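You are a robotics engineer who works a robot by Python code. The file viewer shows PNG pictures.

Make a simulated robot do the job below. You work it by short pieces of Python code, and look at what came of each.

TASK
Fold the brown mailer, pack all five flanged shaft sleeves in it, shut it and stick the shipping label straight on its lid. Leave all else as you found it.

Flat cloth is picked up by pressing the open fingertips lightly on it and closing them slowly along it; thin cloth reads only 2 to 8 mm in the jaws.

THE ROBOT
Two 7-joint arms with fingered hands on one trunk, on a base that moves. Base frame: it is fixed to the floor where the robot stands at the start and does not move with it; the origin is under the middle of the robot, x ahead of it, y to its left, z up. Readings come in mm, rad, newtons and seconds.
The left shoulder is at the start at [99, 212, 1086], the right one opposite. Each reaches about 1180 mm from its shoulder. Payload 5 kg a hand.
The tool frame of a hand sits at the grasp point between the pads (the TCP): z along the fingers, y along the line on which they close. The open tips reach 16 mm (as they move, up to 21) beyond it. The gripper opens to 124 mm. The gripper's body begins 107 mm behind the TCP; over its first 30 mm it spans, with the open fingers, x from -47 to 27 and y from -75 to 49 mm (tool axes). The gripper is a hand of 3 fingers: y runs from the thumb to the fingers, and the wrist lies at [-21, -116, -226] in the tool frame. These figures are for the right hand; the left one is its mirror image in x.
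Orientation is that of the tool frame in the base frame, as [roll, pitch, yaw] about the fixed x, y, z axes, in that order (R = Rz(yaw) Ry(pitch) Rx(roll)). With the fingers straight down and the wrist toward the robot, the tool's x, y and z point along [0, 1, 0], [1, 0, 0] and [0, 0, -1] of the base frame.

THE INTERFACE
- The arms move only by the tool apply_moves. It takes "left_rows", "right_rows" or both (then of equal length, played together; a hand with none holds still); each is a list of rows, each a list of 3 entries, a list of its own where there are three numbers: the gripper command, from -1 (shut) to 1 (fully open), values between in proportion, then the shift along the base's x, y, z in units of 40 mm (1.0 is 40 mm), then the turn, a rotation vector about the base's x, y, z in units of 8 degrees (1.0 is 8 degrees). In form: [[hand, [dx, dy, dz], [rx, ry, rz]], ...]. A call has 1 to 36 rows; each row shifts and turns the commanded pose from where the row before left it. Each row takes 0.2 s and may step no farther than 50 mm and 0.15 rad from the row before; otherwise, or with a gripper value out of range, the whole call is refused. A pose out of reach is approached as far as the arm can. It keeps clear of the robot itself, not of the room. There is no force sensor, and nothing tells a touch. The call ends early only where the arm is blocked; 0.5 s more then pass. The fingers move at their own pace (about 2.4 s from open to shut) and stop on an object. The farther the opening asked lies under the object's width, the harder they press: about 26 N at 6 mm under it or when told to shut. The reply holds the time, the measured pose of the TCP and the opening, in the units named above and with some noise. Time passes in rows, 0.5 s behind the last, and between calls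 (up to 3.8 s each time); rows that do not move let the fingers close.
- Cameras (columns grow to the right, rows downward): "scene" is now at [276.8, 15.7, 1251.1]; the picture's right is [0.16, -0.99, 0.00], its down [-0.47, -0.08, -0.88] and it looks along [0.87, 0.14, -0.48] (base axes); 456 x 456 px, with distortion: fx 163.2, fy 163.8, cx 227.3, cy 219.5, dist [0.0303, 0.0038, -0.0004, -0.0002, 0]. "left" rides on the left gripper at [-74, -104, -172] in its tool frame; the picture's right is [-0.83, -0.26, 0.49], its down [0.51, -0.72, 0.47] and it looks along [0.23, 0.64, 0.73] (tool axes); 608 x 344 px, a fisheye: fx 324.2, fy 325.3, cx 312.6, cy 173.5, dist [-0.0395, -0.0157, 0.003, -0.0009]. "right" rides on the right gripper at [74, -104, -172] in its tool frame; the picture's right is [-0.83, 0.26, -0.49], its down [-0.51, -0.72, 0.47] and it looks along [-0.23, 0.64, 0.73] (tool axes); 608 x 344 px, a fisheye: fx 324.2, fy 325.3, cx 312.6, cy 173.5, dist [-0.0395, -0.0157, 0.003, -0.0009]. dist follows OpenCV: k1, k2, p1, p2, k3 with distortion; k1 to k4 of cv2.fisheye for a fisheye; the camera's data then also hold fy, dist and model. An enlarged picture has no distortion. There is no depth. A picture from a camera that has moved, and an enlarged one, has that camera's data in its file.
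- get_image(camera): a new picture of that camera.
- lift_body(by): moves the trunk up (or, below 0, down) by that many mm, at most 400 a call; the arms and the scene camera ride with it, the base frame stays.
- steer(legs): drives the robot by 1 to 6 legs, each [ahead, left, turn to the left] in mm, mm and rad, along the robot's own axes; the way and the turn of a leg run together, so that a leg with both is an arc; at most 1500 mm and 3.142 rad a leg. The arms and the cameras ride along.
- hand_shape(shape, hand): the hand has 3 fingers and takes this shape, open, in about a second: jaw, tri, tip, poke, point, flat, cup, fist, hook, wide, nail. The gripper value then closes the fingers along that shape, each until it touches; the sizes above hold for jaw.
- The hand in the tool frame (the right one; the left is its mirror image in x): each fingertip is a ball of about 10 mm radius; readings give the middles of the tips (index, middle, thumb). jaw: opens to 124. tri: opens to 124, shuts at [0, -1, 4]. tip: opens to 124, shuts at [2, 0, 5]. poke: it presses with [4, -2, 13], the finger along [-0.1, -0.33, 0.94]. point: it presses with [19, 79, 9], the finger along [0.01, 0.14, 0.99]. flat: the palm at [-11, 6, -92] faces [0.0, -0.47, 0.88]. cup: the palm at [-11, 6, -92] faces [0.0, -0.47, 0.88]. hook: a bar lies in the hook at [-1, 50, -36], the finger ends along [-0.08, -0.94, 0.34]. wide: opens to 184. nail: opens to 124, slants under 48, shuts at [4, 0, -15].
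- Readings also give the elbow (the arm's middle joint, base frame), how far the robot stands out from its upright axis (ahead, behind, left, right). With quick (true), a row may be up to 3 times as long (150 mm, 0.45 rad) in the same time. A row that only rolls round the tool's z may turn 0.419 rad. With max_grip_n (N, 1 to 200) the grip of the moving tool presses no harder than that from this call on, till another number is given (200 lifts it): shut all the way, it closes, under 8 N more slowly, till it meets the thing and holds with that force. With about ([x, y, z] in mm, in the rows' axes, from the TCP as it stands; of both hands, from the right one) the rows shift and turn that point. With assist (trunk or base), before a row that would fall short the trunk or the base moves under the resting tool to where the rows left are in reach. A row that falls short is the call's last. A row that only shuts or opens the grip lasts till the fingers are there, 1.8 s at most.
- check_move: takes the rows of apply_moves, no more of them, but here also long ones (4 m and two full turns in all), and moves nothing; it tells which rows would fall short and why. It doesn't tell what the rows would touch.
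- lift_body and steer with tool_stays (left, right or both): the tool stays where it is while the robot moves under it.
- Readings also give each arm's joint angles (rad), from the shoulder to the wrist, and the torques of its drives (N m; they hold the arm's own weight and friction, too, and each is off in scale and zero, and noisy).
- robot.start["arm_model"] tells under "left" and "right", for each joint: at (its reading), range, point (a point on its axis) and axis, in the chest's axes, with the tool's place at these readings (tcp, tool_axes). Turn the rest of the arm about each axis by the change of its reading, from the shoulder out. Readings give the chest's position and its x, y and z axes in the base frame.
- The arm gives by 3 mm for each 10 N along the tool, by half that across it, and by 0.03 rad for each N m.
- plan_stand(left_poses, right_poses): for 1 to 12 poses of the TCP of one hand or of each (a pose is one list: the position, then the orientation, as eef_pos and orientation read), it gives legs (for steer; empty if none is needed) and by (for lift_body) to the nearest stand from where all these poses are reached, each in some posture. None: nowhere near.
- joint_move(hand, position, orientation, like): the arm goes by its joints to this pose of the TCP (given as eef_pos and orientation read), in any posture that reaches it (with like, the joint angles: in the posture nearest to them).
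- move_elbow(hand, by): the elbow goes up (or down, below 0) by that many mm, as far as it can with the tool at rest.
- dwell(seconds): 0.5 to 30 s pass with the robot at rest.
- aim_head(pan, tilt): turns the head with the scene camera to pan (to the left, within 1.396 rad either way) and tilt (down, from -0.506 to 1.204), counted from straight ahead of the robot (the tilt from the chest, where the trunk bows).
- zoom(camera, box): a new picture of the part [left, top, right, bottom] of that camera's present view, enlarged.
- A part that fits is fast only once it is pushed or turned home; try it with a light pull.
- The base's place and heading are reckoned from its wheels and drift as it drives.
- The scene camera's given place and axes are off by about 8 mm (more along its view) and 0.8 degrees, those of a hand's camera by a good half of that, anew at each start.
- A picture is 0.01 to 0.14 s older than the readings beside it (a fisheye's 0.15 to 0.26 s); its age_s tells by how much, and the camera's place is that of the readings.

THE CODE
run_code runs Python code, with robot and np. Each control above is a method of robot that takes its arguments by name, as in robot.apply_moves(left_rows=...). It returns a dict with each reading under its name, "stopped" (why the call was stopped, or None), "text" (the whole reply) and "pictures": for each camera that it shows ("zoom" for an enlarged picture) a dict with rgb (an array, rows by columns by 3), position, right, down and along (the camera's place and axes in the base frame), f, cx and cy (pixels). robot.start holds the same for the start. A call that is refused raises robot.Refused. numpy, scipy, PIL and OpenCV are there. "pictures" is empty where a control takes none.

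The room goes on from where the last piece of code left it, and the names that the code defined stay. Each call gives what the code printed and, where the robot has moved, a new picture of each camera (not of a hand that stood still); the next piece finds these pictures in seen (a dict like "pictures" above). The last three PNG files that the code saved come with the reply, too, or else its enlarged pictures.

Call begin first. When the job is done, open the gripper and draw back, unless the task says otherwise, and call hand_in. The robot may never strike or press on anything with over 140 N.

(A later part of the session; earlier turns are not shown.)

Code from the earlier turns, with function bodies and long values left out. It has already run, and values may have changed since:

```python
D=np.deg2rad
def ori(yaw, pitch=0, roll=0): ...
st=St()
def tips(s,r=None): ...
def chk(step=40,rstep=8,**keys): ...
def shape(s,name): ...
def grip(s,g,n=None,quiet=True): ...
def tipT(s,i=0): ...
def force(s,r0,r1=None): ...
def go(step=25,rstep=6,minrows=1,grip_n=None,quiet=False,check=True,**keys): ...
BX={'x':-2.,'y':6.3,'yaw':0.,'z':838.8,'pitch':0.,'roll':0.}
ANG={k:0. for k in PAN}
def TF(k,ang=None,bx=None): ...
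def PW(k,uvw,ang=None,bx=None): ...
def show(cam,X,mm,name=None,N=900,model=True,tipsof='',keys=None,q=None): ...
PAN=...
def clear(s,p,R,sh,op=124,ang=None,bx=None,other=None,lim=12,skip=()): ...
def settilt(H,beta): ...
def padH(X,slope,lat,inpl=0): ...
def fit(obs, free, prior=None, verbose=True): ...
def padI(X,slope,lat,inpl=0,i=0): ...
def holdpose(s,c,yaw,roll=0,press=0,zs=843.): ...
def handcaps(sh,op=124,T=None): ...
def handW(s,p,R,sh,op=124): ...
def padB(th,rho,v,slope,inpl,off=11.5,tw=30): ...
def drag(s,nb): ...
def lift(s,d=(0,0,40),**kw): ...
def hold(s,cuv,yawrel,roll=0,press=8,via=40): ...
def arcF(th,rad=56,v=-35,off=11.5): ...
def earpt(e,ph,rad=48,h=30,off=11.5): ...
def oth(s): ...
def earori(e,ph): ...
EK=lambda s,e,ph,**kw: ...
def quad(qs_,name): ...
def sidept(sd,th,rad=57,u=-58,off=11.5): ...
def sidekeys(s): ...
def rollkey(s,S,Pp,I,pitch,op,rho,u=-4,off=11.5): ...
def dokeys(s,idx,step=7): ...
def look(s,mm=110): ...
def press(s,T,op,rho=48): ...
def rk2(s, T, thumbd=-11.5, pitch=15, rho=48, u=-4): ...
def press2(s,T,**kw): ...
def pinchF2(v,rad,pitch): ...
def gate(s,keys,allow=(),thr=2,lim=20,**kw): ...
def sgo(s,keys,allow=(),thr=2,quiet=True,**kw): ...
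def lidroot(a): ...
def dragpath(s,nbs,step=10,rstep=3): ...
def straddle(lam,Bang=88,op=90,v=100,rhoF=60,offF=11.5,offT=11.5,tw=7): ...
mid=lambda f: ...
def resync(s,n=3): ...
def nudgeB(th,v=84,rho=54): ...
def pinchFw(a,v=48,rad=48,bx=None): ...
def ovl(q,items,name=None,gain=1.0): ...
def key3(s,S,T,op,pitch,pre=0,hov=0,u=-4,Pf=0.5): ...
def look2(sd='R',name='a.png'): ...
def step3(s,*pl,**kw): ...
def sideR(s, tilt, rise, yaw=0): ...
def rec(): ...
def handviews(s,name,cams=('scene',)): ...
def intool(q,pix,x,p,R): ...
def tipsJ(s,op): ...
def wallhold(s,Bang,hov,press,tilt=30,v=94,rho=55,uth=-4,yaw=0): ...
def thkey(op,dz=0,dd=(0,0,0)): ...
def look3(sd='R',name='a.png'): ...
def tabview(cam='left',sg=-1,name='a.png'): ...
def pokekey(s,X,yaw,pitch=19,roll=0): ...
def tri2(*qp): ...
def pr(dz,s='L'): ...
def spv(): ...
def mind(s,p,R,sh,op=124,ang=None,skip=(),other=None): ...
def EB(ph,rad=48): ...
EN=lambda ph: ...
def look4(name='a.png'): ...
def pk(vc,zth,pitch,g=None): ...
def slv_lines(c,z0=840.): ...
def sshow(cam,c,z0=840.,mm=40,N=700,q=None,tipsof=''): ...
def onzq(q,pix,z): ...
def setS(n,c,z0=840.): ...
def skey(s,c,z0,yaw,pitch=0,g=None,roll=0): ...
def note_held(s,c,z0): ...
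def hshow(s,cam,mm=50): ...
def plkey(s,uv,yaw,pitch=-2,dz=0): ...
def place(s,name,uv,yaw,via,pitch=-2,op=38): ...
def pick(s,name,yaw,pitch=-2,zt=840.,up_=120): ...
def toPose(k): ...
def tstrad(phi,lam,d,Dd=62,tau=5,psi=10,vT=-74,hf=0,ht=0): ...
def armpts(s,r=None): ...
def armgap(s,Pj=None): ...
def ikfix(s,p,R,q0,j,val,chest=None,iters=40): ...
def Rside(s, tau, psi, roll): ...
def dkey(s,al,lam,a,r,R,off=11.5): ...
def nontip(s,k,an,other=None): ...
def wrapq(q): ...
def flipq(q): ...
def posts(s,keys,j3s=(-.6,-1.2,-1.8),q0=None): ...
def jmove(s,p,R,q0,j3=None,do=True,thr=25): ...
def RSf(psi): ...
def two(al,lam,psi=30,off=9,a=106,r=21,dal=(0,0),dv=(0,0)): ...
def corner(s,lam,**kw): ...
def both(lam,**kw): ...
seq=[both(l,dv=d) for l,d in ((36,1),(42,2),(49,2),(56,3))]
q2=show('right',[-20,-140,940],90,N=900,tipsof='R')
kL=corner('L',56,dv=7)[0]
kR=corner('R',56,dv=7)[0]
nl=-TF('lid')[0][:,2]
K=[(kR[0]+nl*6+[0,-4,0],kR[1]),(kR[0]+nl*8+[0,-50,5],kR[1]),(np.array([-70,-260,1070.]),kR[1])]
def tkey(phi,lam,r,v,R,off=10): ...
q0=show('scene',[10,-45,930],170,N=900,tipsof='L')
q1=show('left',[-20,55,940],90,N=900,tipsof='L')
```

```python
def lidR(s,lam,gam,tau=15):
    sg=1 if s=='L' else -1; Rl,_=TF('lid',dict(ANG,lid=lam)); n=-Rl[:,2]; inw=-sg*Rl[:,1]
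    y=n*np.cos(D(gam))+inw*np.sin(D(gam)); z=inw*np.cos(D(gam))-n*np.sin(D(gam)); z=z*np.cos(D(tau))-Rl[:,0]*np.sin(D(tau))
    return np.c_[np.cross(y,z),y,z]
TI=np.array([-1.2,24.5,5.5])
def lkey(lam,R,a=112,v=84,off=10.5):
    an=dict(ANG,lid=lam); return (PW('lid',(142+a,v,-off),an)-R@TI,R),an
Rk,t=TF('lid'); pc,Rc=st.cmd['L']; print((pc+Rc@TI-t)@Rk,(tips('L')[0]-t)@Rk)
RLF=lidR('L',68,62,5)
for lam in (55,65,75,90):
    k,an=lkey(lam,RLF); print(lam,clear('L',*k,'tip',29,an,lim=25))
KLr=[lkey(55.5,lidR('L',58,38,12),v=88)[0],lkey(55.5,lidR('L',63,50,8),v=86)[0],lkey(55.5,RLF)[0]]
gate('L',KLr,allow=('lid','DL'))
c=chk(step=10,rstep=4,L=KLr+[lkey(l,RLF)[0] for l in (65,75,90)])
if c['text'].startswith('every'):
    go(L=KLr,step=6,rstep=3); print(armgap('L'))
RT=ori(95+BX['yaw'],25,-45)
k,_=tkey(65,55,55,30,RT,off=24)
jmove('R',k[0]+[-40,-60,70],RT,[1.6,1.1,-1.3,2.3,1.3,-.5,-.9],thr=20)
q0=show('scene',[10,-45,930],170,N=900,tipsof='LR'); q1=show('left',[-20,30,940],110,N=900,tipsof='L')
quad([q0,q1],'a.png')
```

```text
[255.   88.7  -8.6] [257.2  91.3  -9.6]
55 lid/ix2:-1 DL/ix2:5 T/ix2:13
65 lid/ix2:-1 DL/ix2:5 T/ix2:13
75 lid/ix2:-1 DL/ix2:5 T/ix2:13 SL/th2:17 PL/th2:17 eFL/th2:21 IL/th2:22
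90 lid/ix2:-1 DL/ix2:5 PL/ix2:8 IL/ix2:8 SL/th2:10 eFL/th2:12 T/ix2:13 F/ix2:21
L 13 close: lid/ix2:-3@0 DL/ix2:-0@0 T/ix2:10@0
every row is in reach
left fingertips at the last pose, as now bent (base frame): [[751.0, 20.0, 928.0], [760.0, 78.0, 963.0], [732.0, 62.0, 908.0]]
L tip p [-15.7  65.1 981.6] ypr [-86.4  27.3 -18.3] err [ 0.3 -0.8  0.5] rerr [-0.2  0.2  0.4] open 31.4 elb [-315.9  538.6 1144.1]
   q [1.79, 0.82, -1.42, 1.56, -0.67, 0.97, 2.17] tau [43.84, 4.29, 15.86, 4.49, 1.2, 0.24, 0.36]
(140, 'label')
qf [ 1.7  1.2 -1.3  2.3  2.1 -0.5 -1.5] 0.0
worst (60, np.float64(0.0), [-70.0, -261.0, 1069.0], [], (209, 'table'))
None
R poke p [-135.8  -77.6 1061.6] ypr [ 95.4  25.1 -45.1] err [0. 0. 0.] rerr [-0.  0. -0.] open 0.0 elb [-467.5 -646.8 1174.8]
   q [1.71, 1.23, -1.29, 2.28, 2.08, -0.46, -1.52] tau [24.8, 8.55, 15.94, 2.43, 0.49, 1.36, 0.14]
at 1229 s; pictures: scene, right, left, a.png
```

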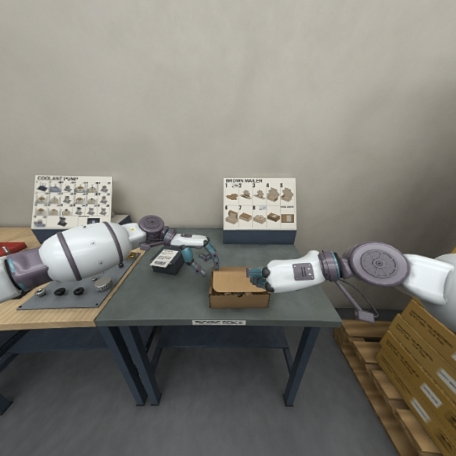

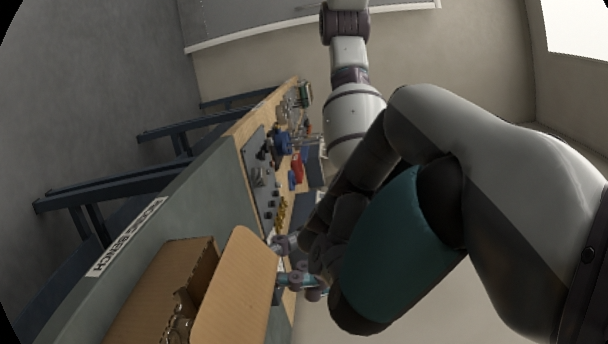

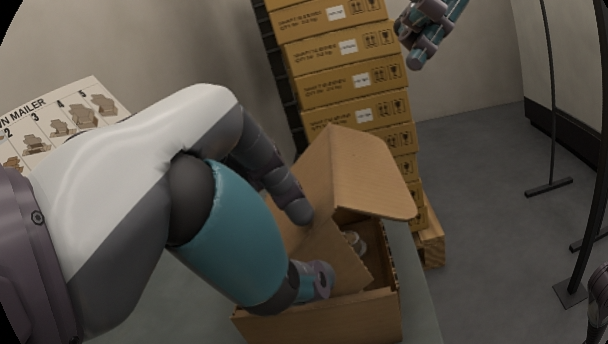

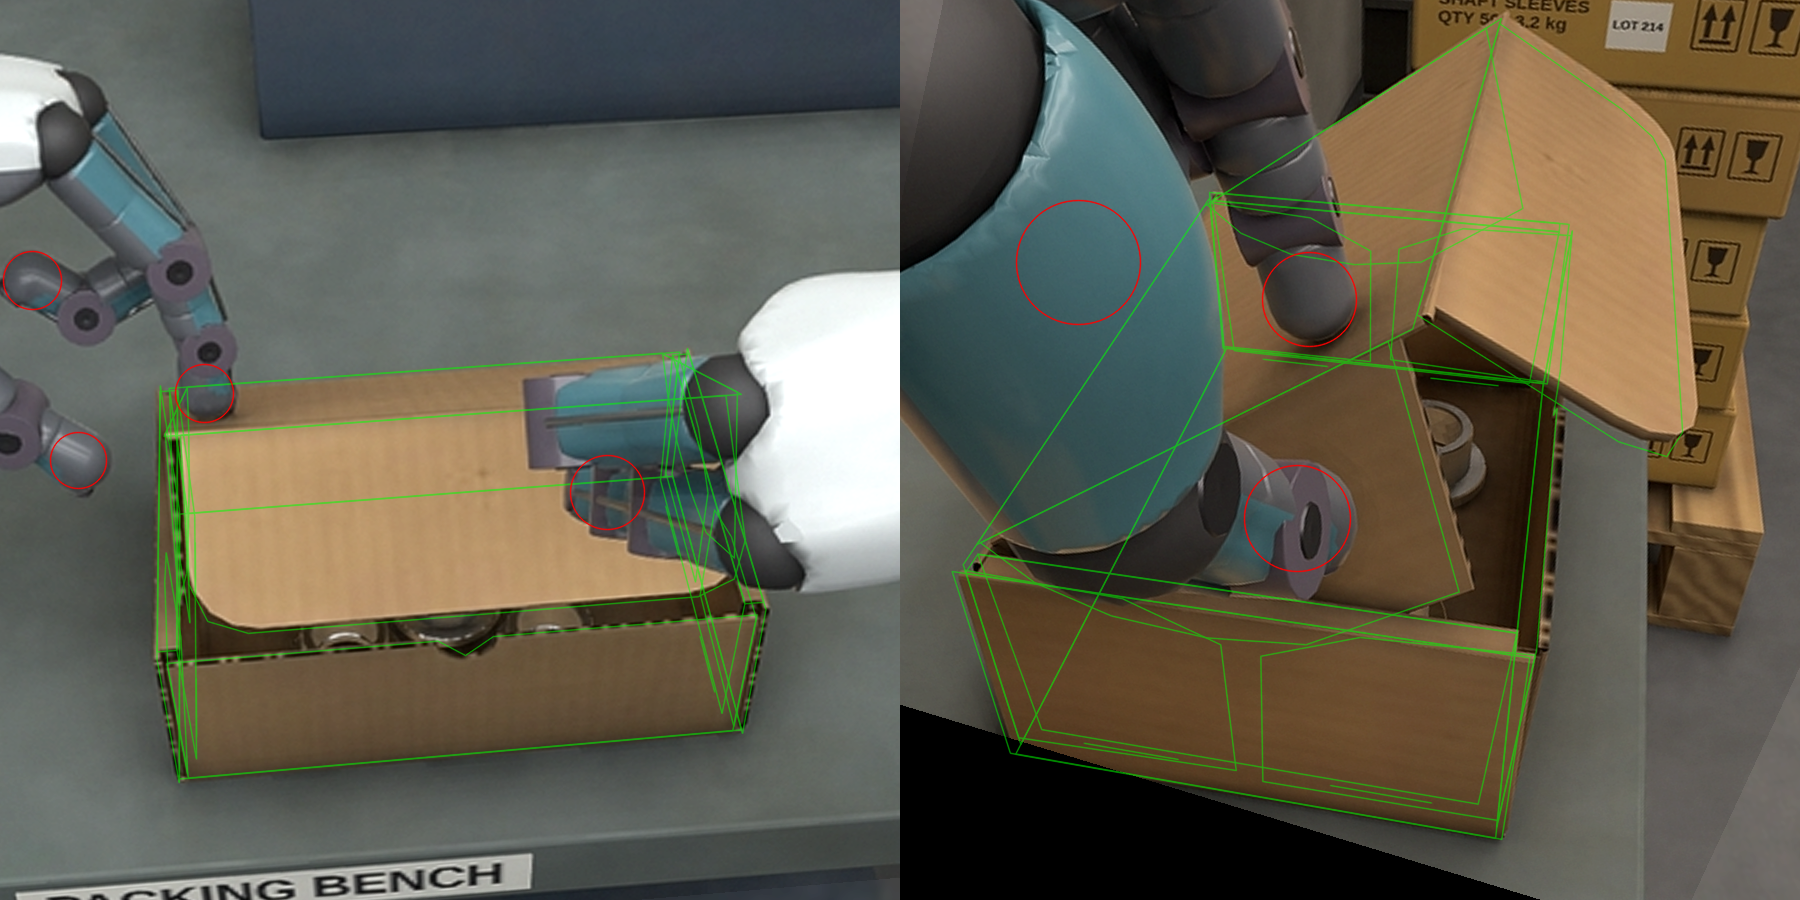

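```python
ANG['T']=65
k,_=tkey(65,55,55,30,RT,off=24)
sgo('R',[(k[0]+[-10,-15,20],RT),k],step=15)
rb=st.last
K=[tkey(ph,55,54,30,RT)[0] for ph in (65,78,90,101)]
chk(step=10,R=K)
go(R=K,step=6); print(force('R',rb),tipT('R'),armgap('R'))
ANG['T']=101
q0=show('scene',[0,-45,920],150,N=900,tipsof='LR'); q1=show('left',[-55,20,930],70,N=900,tipsof='LR'); q2=show('right',[-55,-20,925],70,N=900,tipsof='R'); q3=show('left',[-55,20,930],70,N=900,model=False)
quad([q0,q2,q1,q3],'a.png')
```

```text
R 11 close: T/ix2:12@10
every row is in reach
right fingertips at the last pose, as now bent (base frame): [[735.0, -40.0, 947.0], [723.0, -77.0, 996.0], [711.0, -78.0, 977.0]]
R poke p [-69.6 -14.  952.2] ypr [ 96.1  25.2 -44.9] err [-2.   2.7 -0.1] rerr [0.2 0.1 0.5] open 0.0 elb [-386.6 -590.6 1108.9]
   q [1.61, 1.0, -1.37, 2.06, 2.0, -0.39, -1.63] tau [31.69, 11.22, 17.03, 3.68, 0.06, 1.48, 0.01]
[ 0.6 -3.4  0.7] [5.2 1.7 3.8] (184, 'table')
at 1233 s; pictures: scene, right, a.png
```

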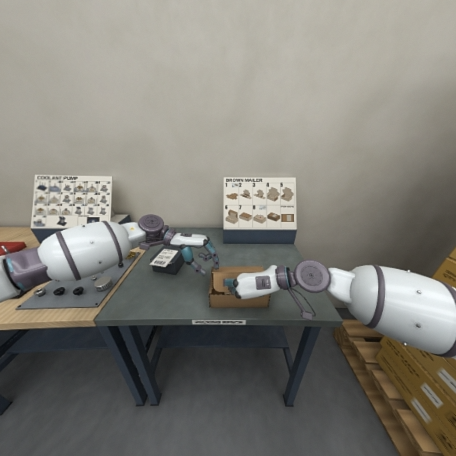

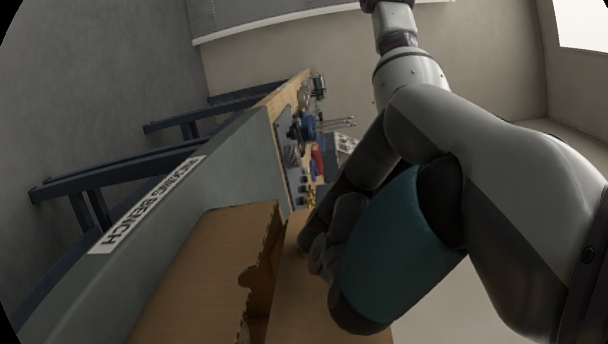

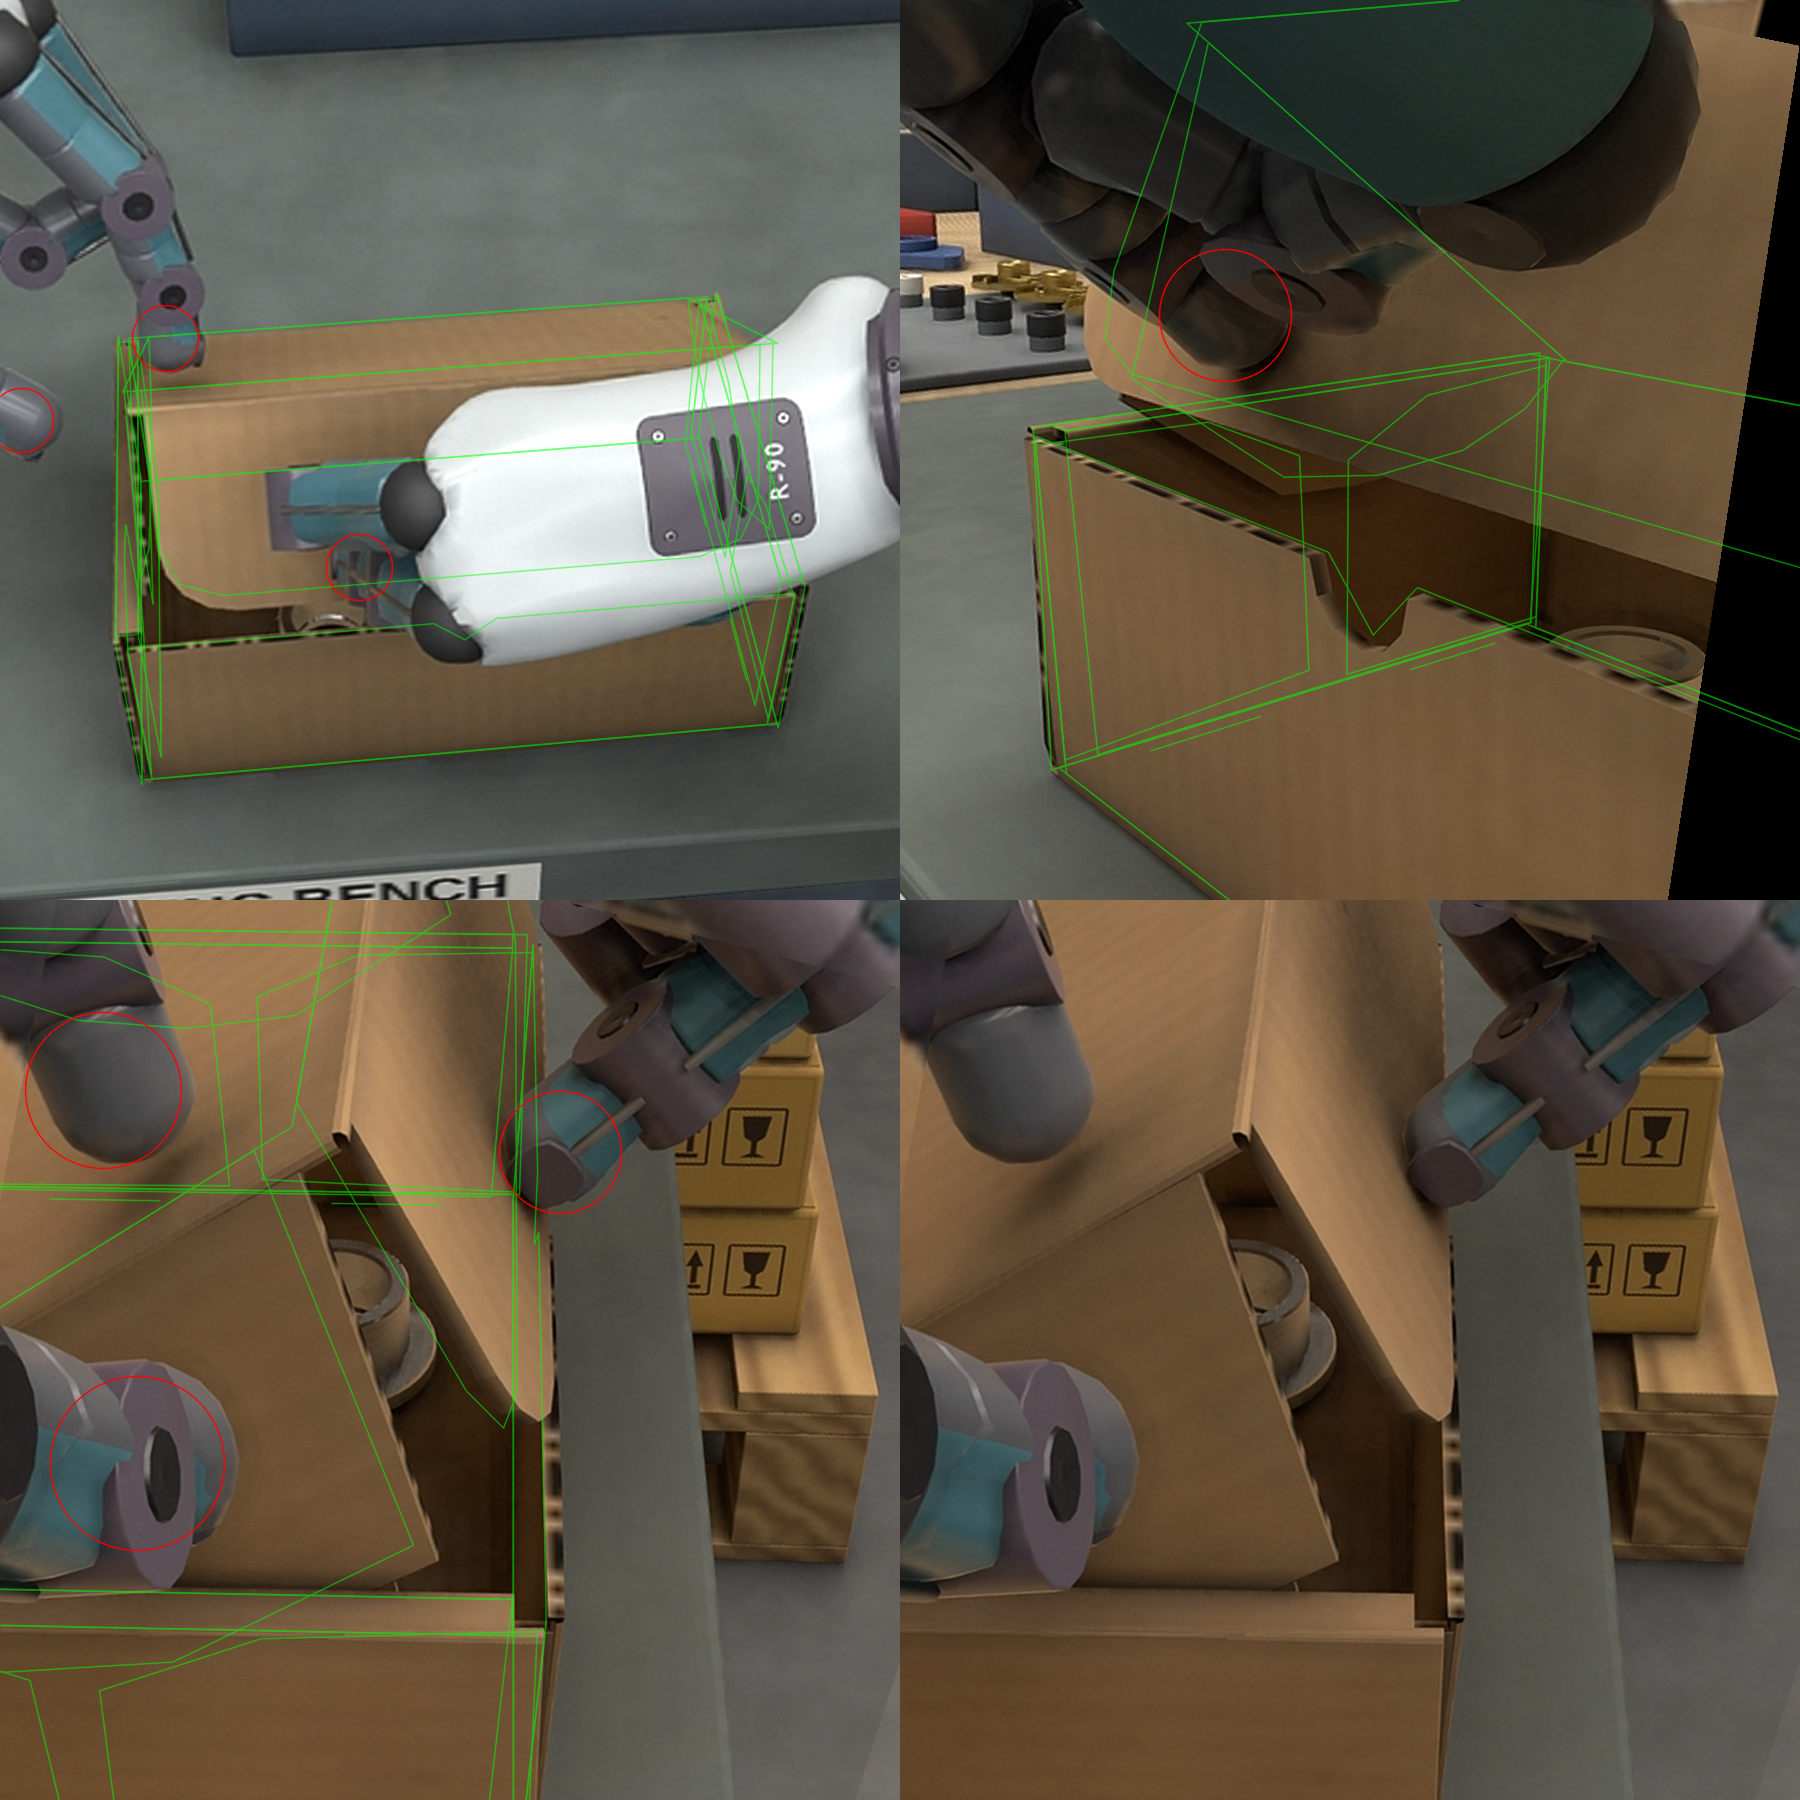

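```python
pR,_=st.cmd['R']
KRx=[(pR+[5,0,-1],RT),(pR+[5.5,0,-6],RT)]; KLx=[lkey(58,RLF)[0],lkey(61,RLF)[0]]
go(L=KLx,R=KRx,step=2.5)
ANG['T']=106; ANG['lid']=61
q0=show('scene',[0,-45,920],150,N=900,model=False); q1=show('left',[-55,20,920],50,N=900,tipsof='LR'); q2=show('right',[-55,-20,920],70,N=900,model=False); q3=show('left',[-55,20,920],50,N=900,model=False)
quad([q0,q2,q1,q3],'a.png')
```

```text
L tip p [-23.3  65.4 974.3] ypr [-86.4  27.2 -18.2] err [-0.6 -0.4  1.8] rerr [-0.1  0.1  0.5] open 31.2 elb [-317.3  545.9 1139.5]
   q [1.78, 0.83, -1.42, 1.58, -0.68, 0.96, 2.17] tau [40.74, 3.63, 15.7, 4.96, 1.31, 0.57, 0.3]
R poke p [-63.2 -16.4 945.7] ypr [ 96.1  25.2 -45. ] err [-1.   0.3 -0.6] rerr [0.2 0.  0.5] open 0.0 elb [-389.2 -588.3 1104.9]
   q [1.59, 0.99, -1.36, 2.05, 2.01, -0.4, -1.65] tau [32.29, 10.33, 17.98, 3.42, 0.21, 2.04, -0.09]
at 1234 s; pictures: scene, right, left, a.png
```

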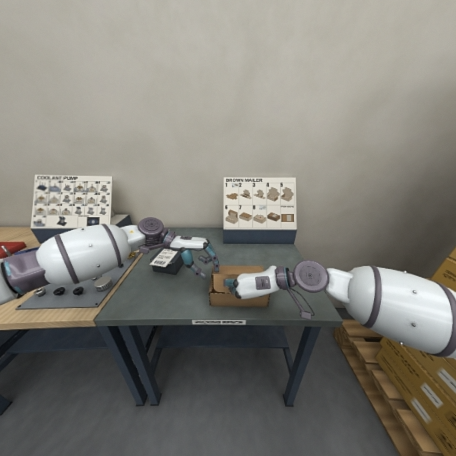

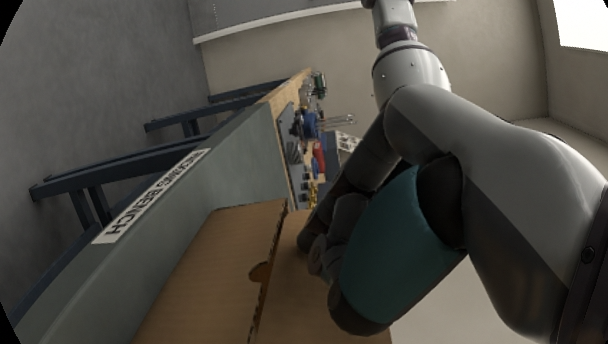

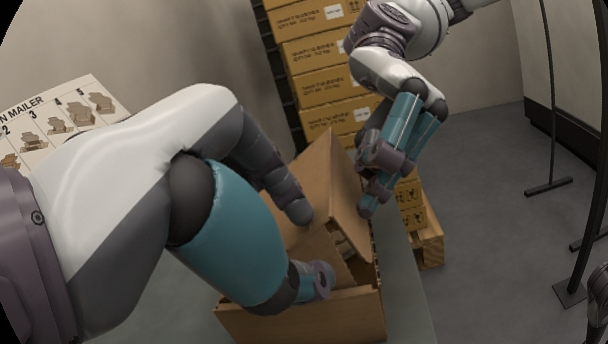

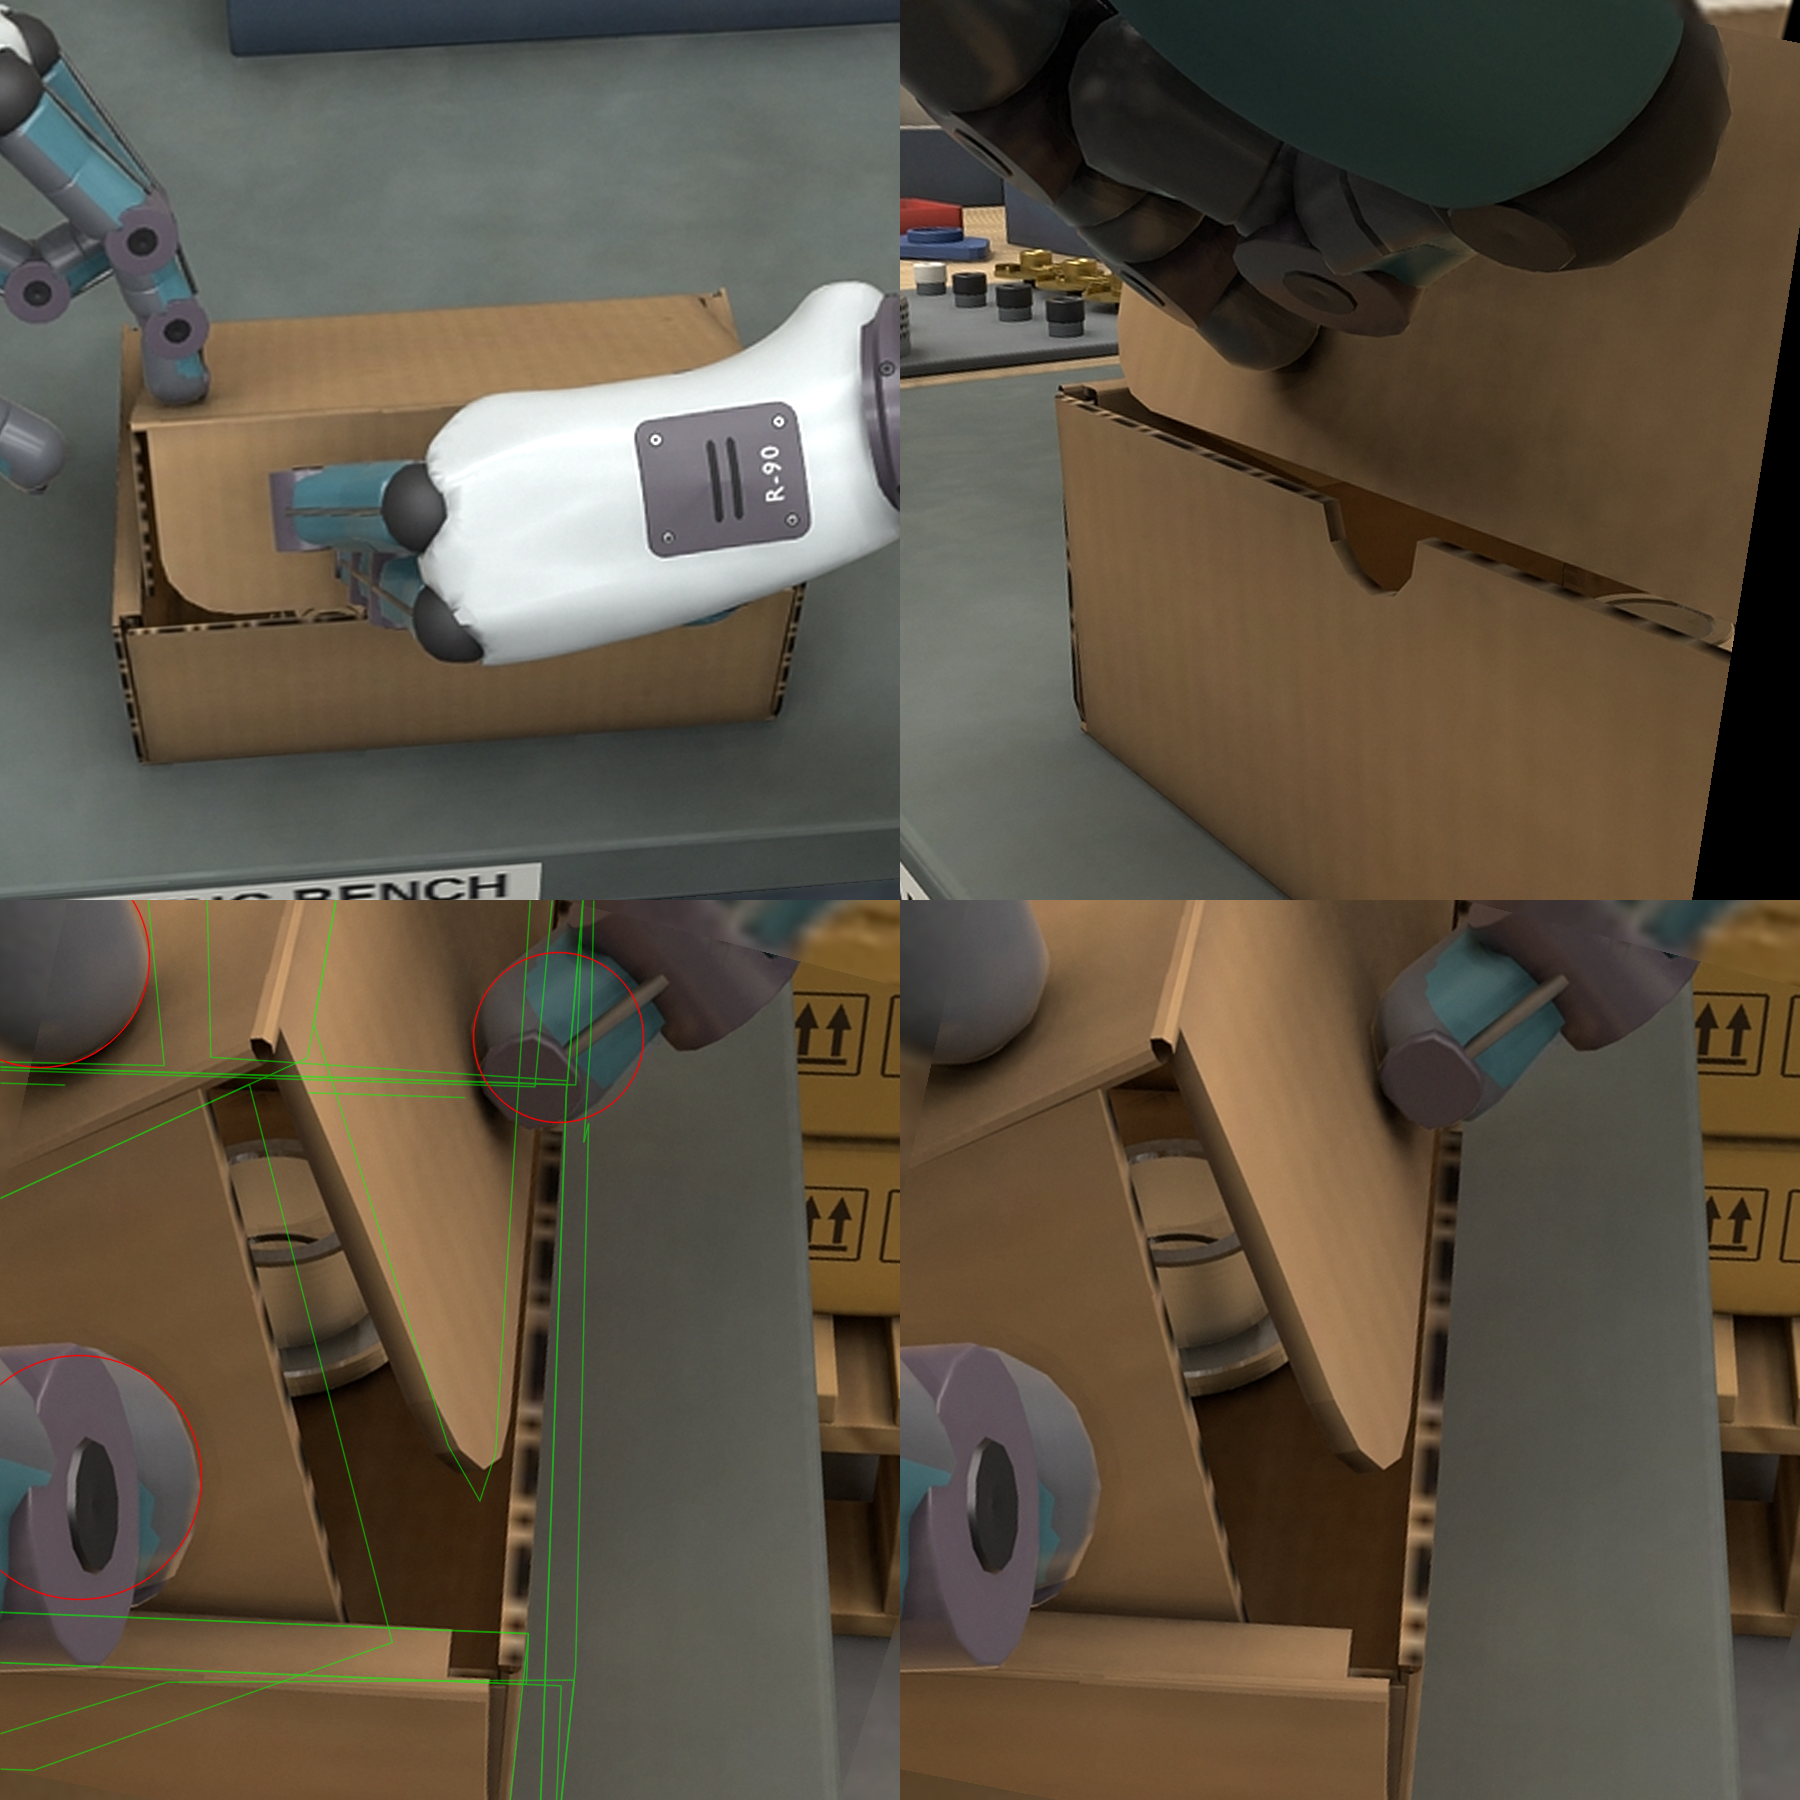

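```python
obs=[(q0,'base',(-69.1,108.1),(138,764)),(q0,'base',(-69.1,-108.1),(775,718)),(q0,'SL',(-70.8,181.9),(115,624)),(q0,'SR',(70.8,-181.9),(722,290)),(q1,'SL',(-70.8,181.9),(489,786)),(q0,'lid',(276.2,97.3),(132,428)),(q1,'lid',(278,97.3),(262,146))]
fit(obs,['x','y','yaw','lid'])
pR,_=st.cmd['R']
KRx=[(pR+[1.5,0,-4],RT),(pR+[1.5,0,-9],RT)]; KLx=[lkey(63.5,RLF)[0],lkey(66,RLF)[0]]
go(L=KLx,R=KRx,step=2.5)
ANG['T']=102; ANG['lid']=66
q0=show('scene',[0,-45,920],150,N=900,model=False); q1=show('left',[-55,20,920],50,N=900,tipsof='LR'); q2=show('right',[-55,-20,920],70,N=900,model=False); q3=show('left',[-55,20,920],50,N=900,model=False)
quad([q0,q2,q1,q3],'a.png')
```

```text
{'x': 7.4, 'y': -43.5, 'yaw': -0.6, 'lid': 61.6} res [1.1 0.4 1.1 0.8 0.4 1.1 1. ]
L tip p [-20.8  65.9 964.6] ypr [-86.4  27.3 -18.2] err [0.9 1.  0.4] rerr [-0.2  0.1  0.4] open 30.9 elb [-316.5  544.6 1133.4]
   q [1.77, 0.82, -1.42, 1.57, -0.68, 0.96, 2.15] tau [41.36, 4.94, 15.44, 4.98, 1.0, 0.12, 0.24]
R poke p [-61.3 -15.2 938.8] ypr [ 96.   25.2 -45.1] err [-0.7  1.5  1.5] rerr [ 0.1 -0.1  0.4] open 0.0 elb [-388.4 -584.5 1098.4]
   q [1.57, 0.99, -1.35, 2.04, 2.01, -0.4, -1.67] tau [33.01, 9.99, 18.91, 4.06, 0.25, 1.98, 0.06]
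at 1236 s; pictures: scene, right, left, a.png
```

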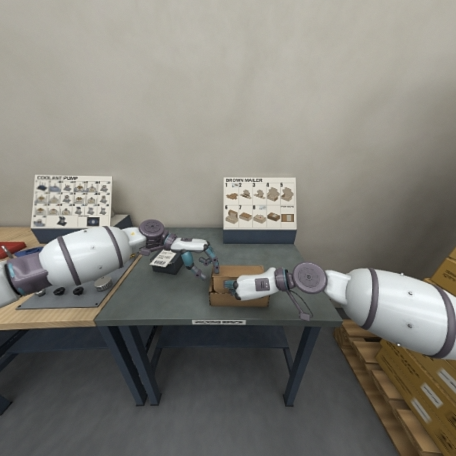

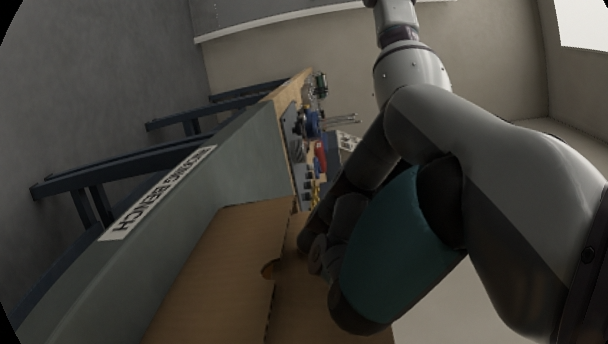

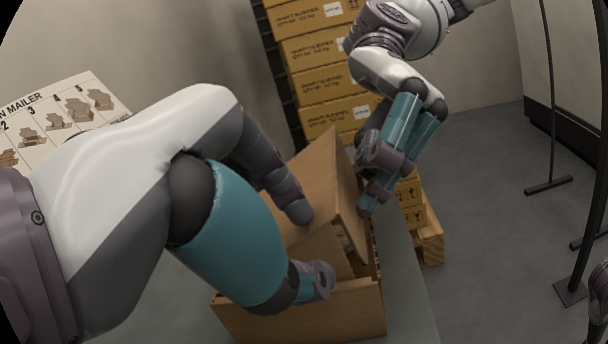

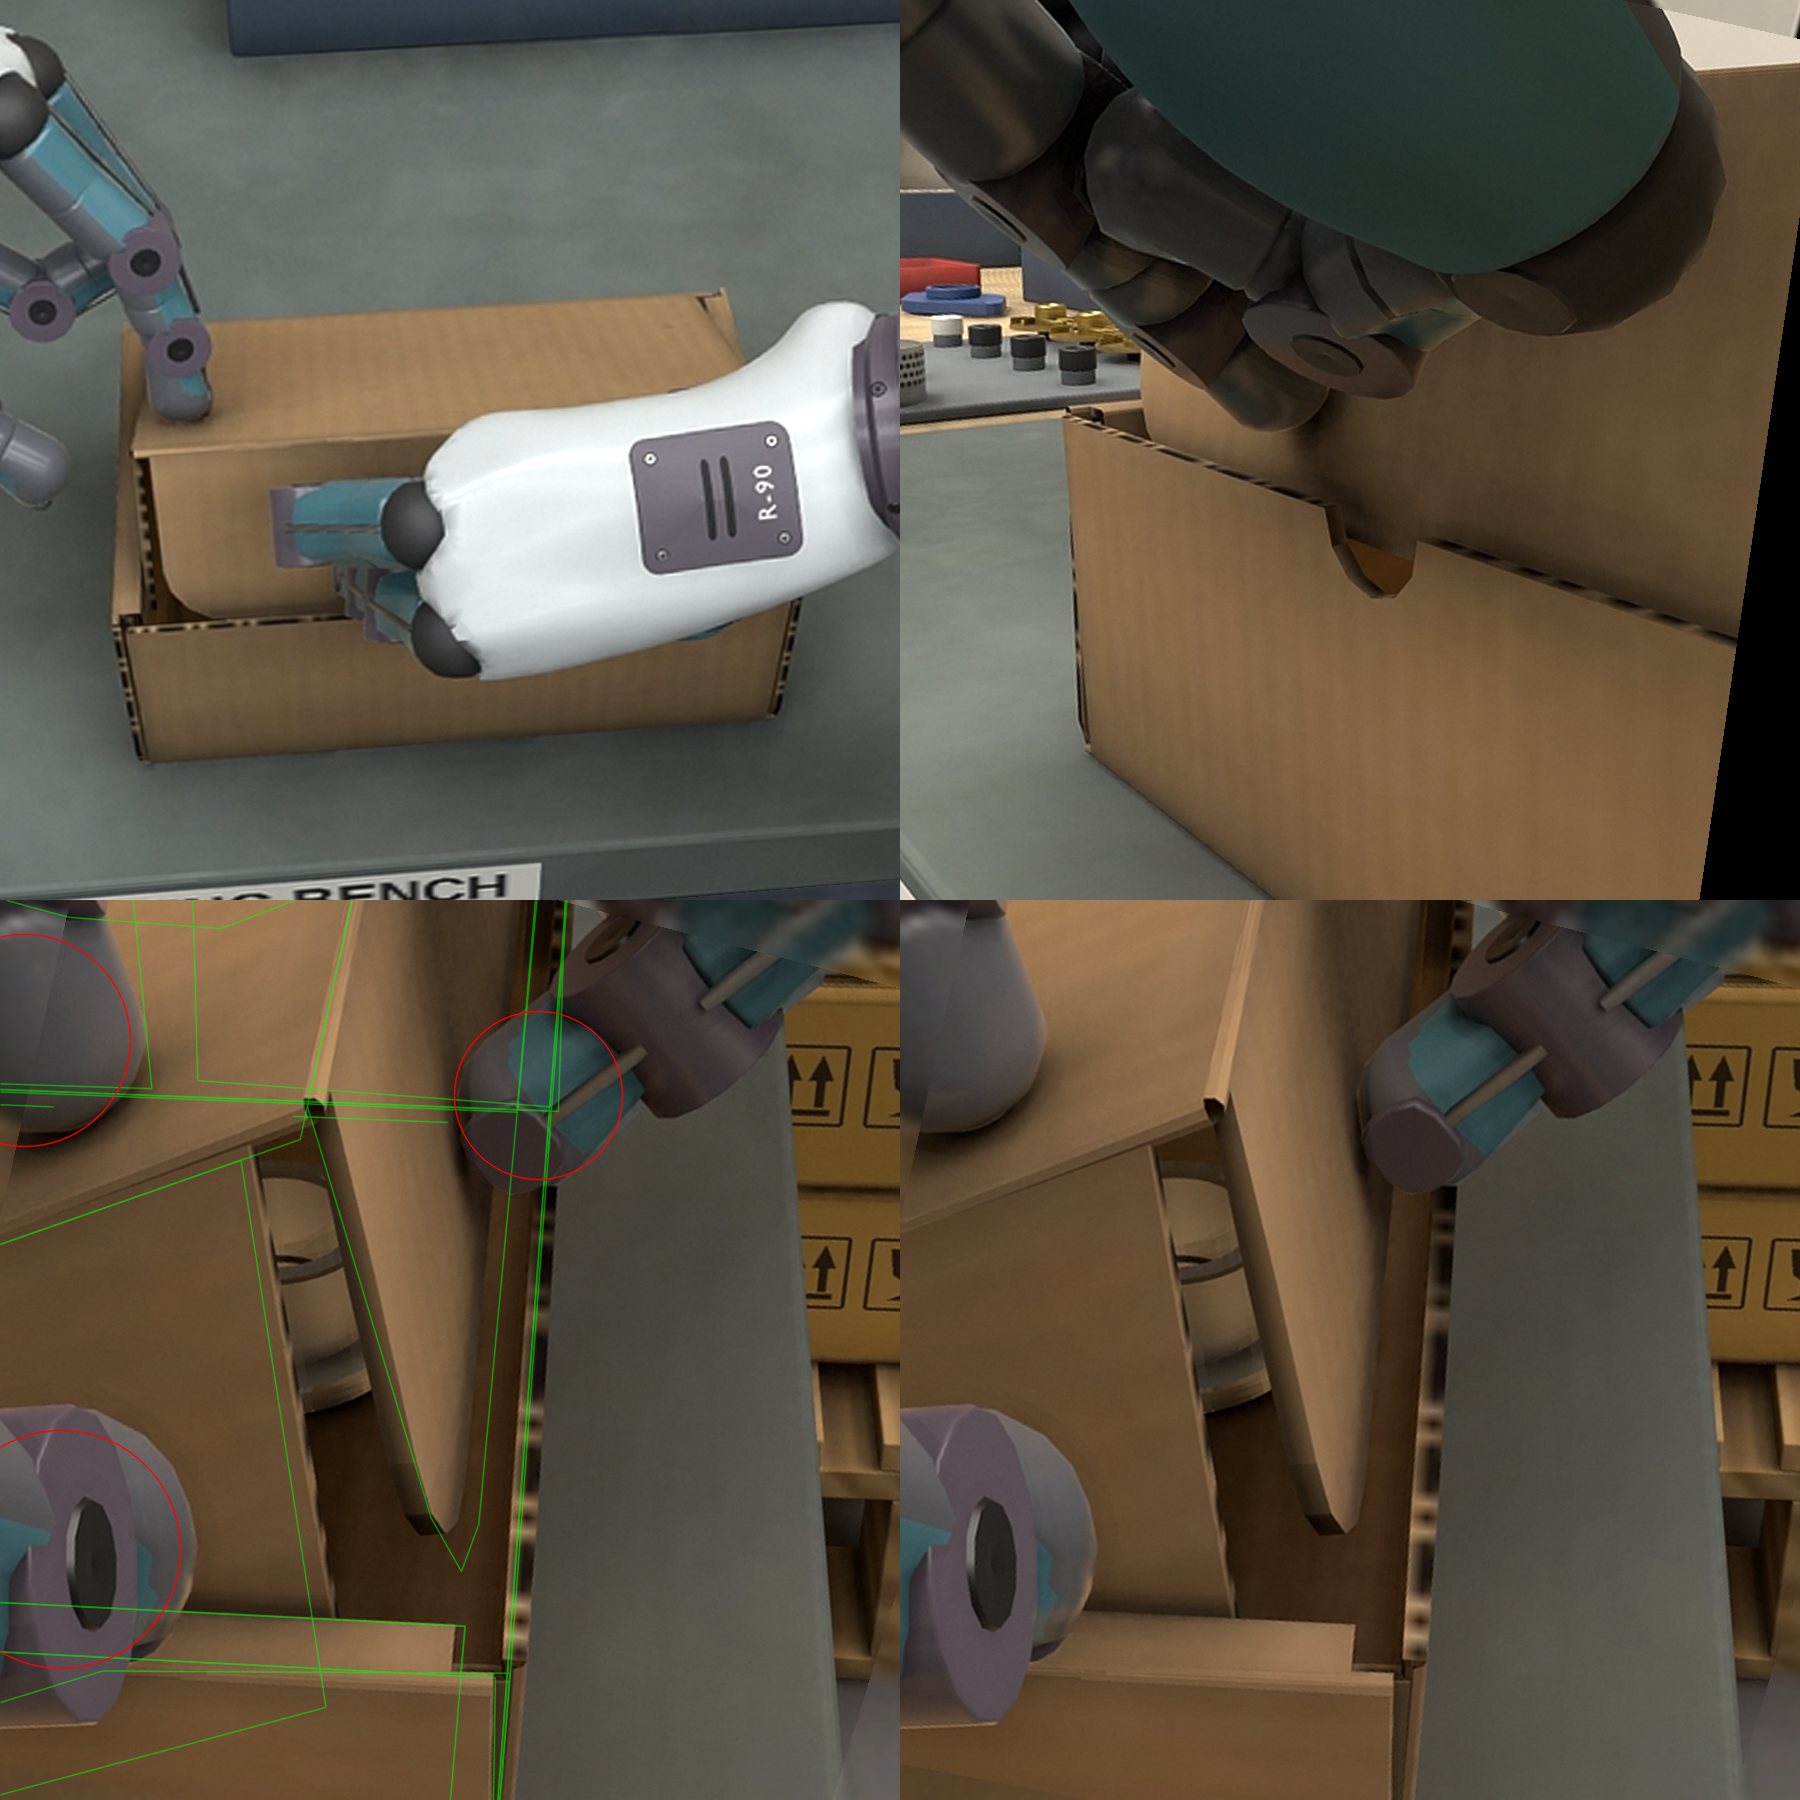

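```python
pR,_=st.cmd['R']
KRx=[(pR+[-2,0,0],RT),(pR+[-8,0,2],RT),(pR+[-25,-5,15],RT),(pR+[-40,-30,40],RT)]; KLx=[lkey(l,RLF)[0] for l in (69,72,78,86)]
rb=st.last
go(L=KLx,R=KRx,step=5); print(force('L',rb),tipT('L'))
ANG['T']=92; ANG['lid']=86
q0=show('scene',[0,-45,900],150,N=900,model=False); q1=show('left',[-45,20,910],70,N=900,tipsof='L'); q2=show('right',[-55,-20,900],100,N=900,model=False); q3=show('left',[-45,20,910],70,N=900,model=False)
quad([q0,q2,q1,q3],'a.png')
```

```text
L tip p [-36.   65.7 928. ] ypr [-86.4  27.2 -18.2] err [-1.1  0.6  0.5] rerr [-0.1  0.1  0.4] open 31.9 elb [-322.4  546.2 1117.3]
   q [1.72, 0.83, -1.43, 1.59, -0.69, 0.93, 2.12] tau [40.93, 5.13, 15.32, 4.65, 0.95, 0.33, 0.24]
R poke p [-102.5  -45.3  976.9] ypr [ 95.9  25.2 -45.1] err [-1.8  1.4 -0.4] rerr [ 0.1 -0.1  0.3] open 0.0 elb [-430.7 -616.  1128.8]
   q [1.61, 1.11, -1.35, 2.16, 2.03, -0.4, -1.62] tau [26.99, 8.78, 16.97, 4.66, 0.61, 1.22, 0.1]
[-0.5  0.8 -0.1] [-0.2 25.   4.5]
at 1240 s; pictures: scene, right, left, a.png
```

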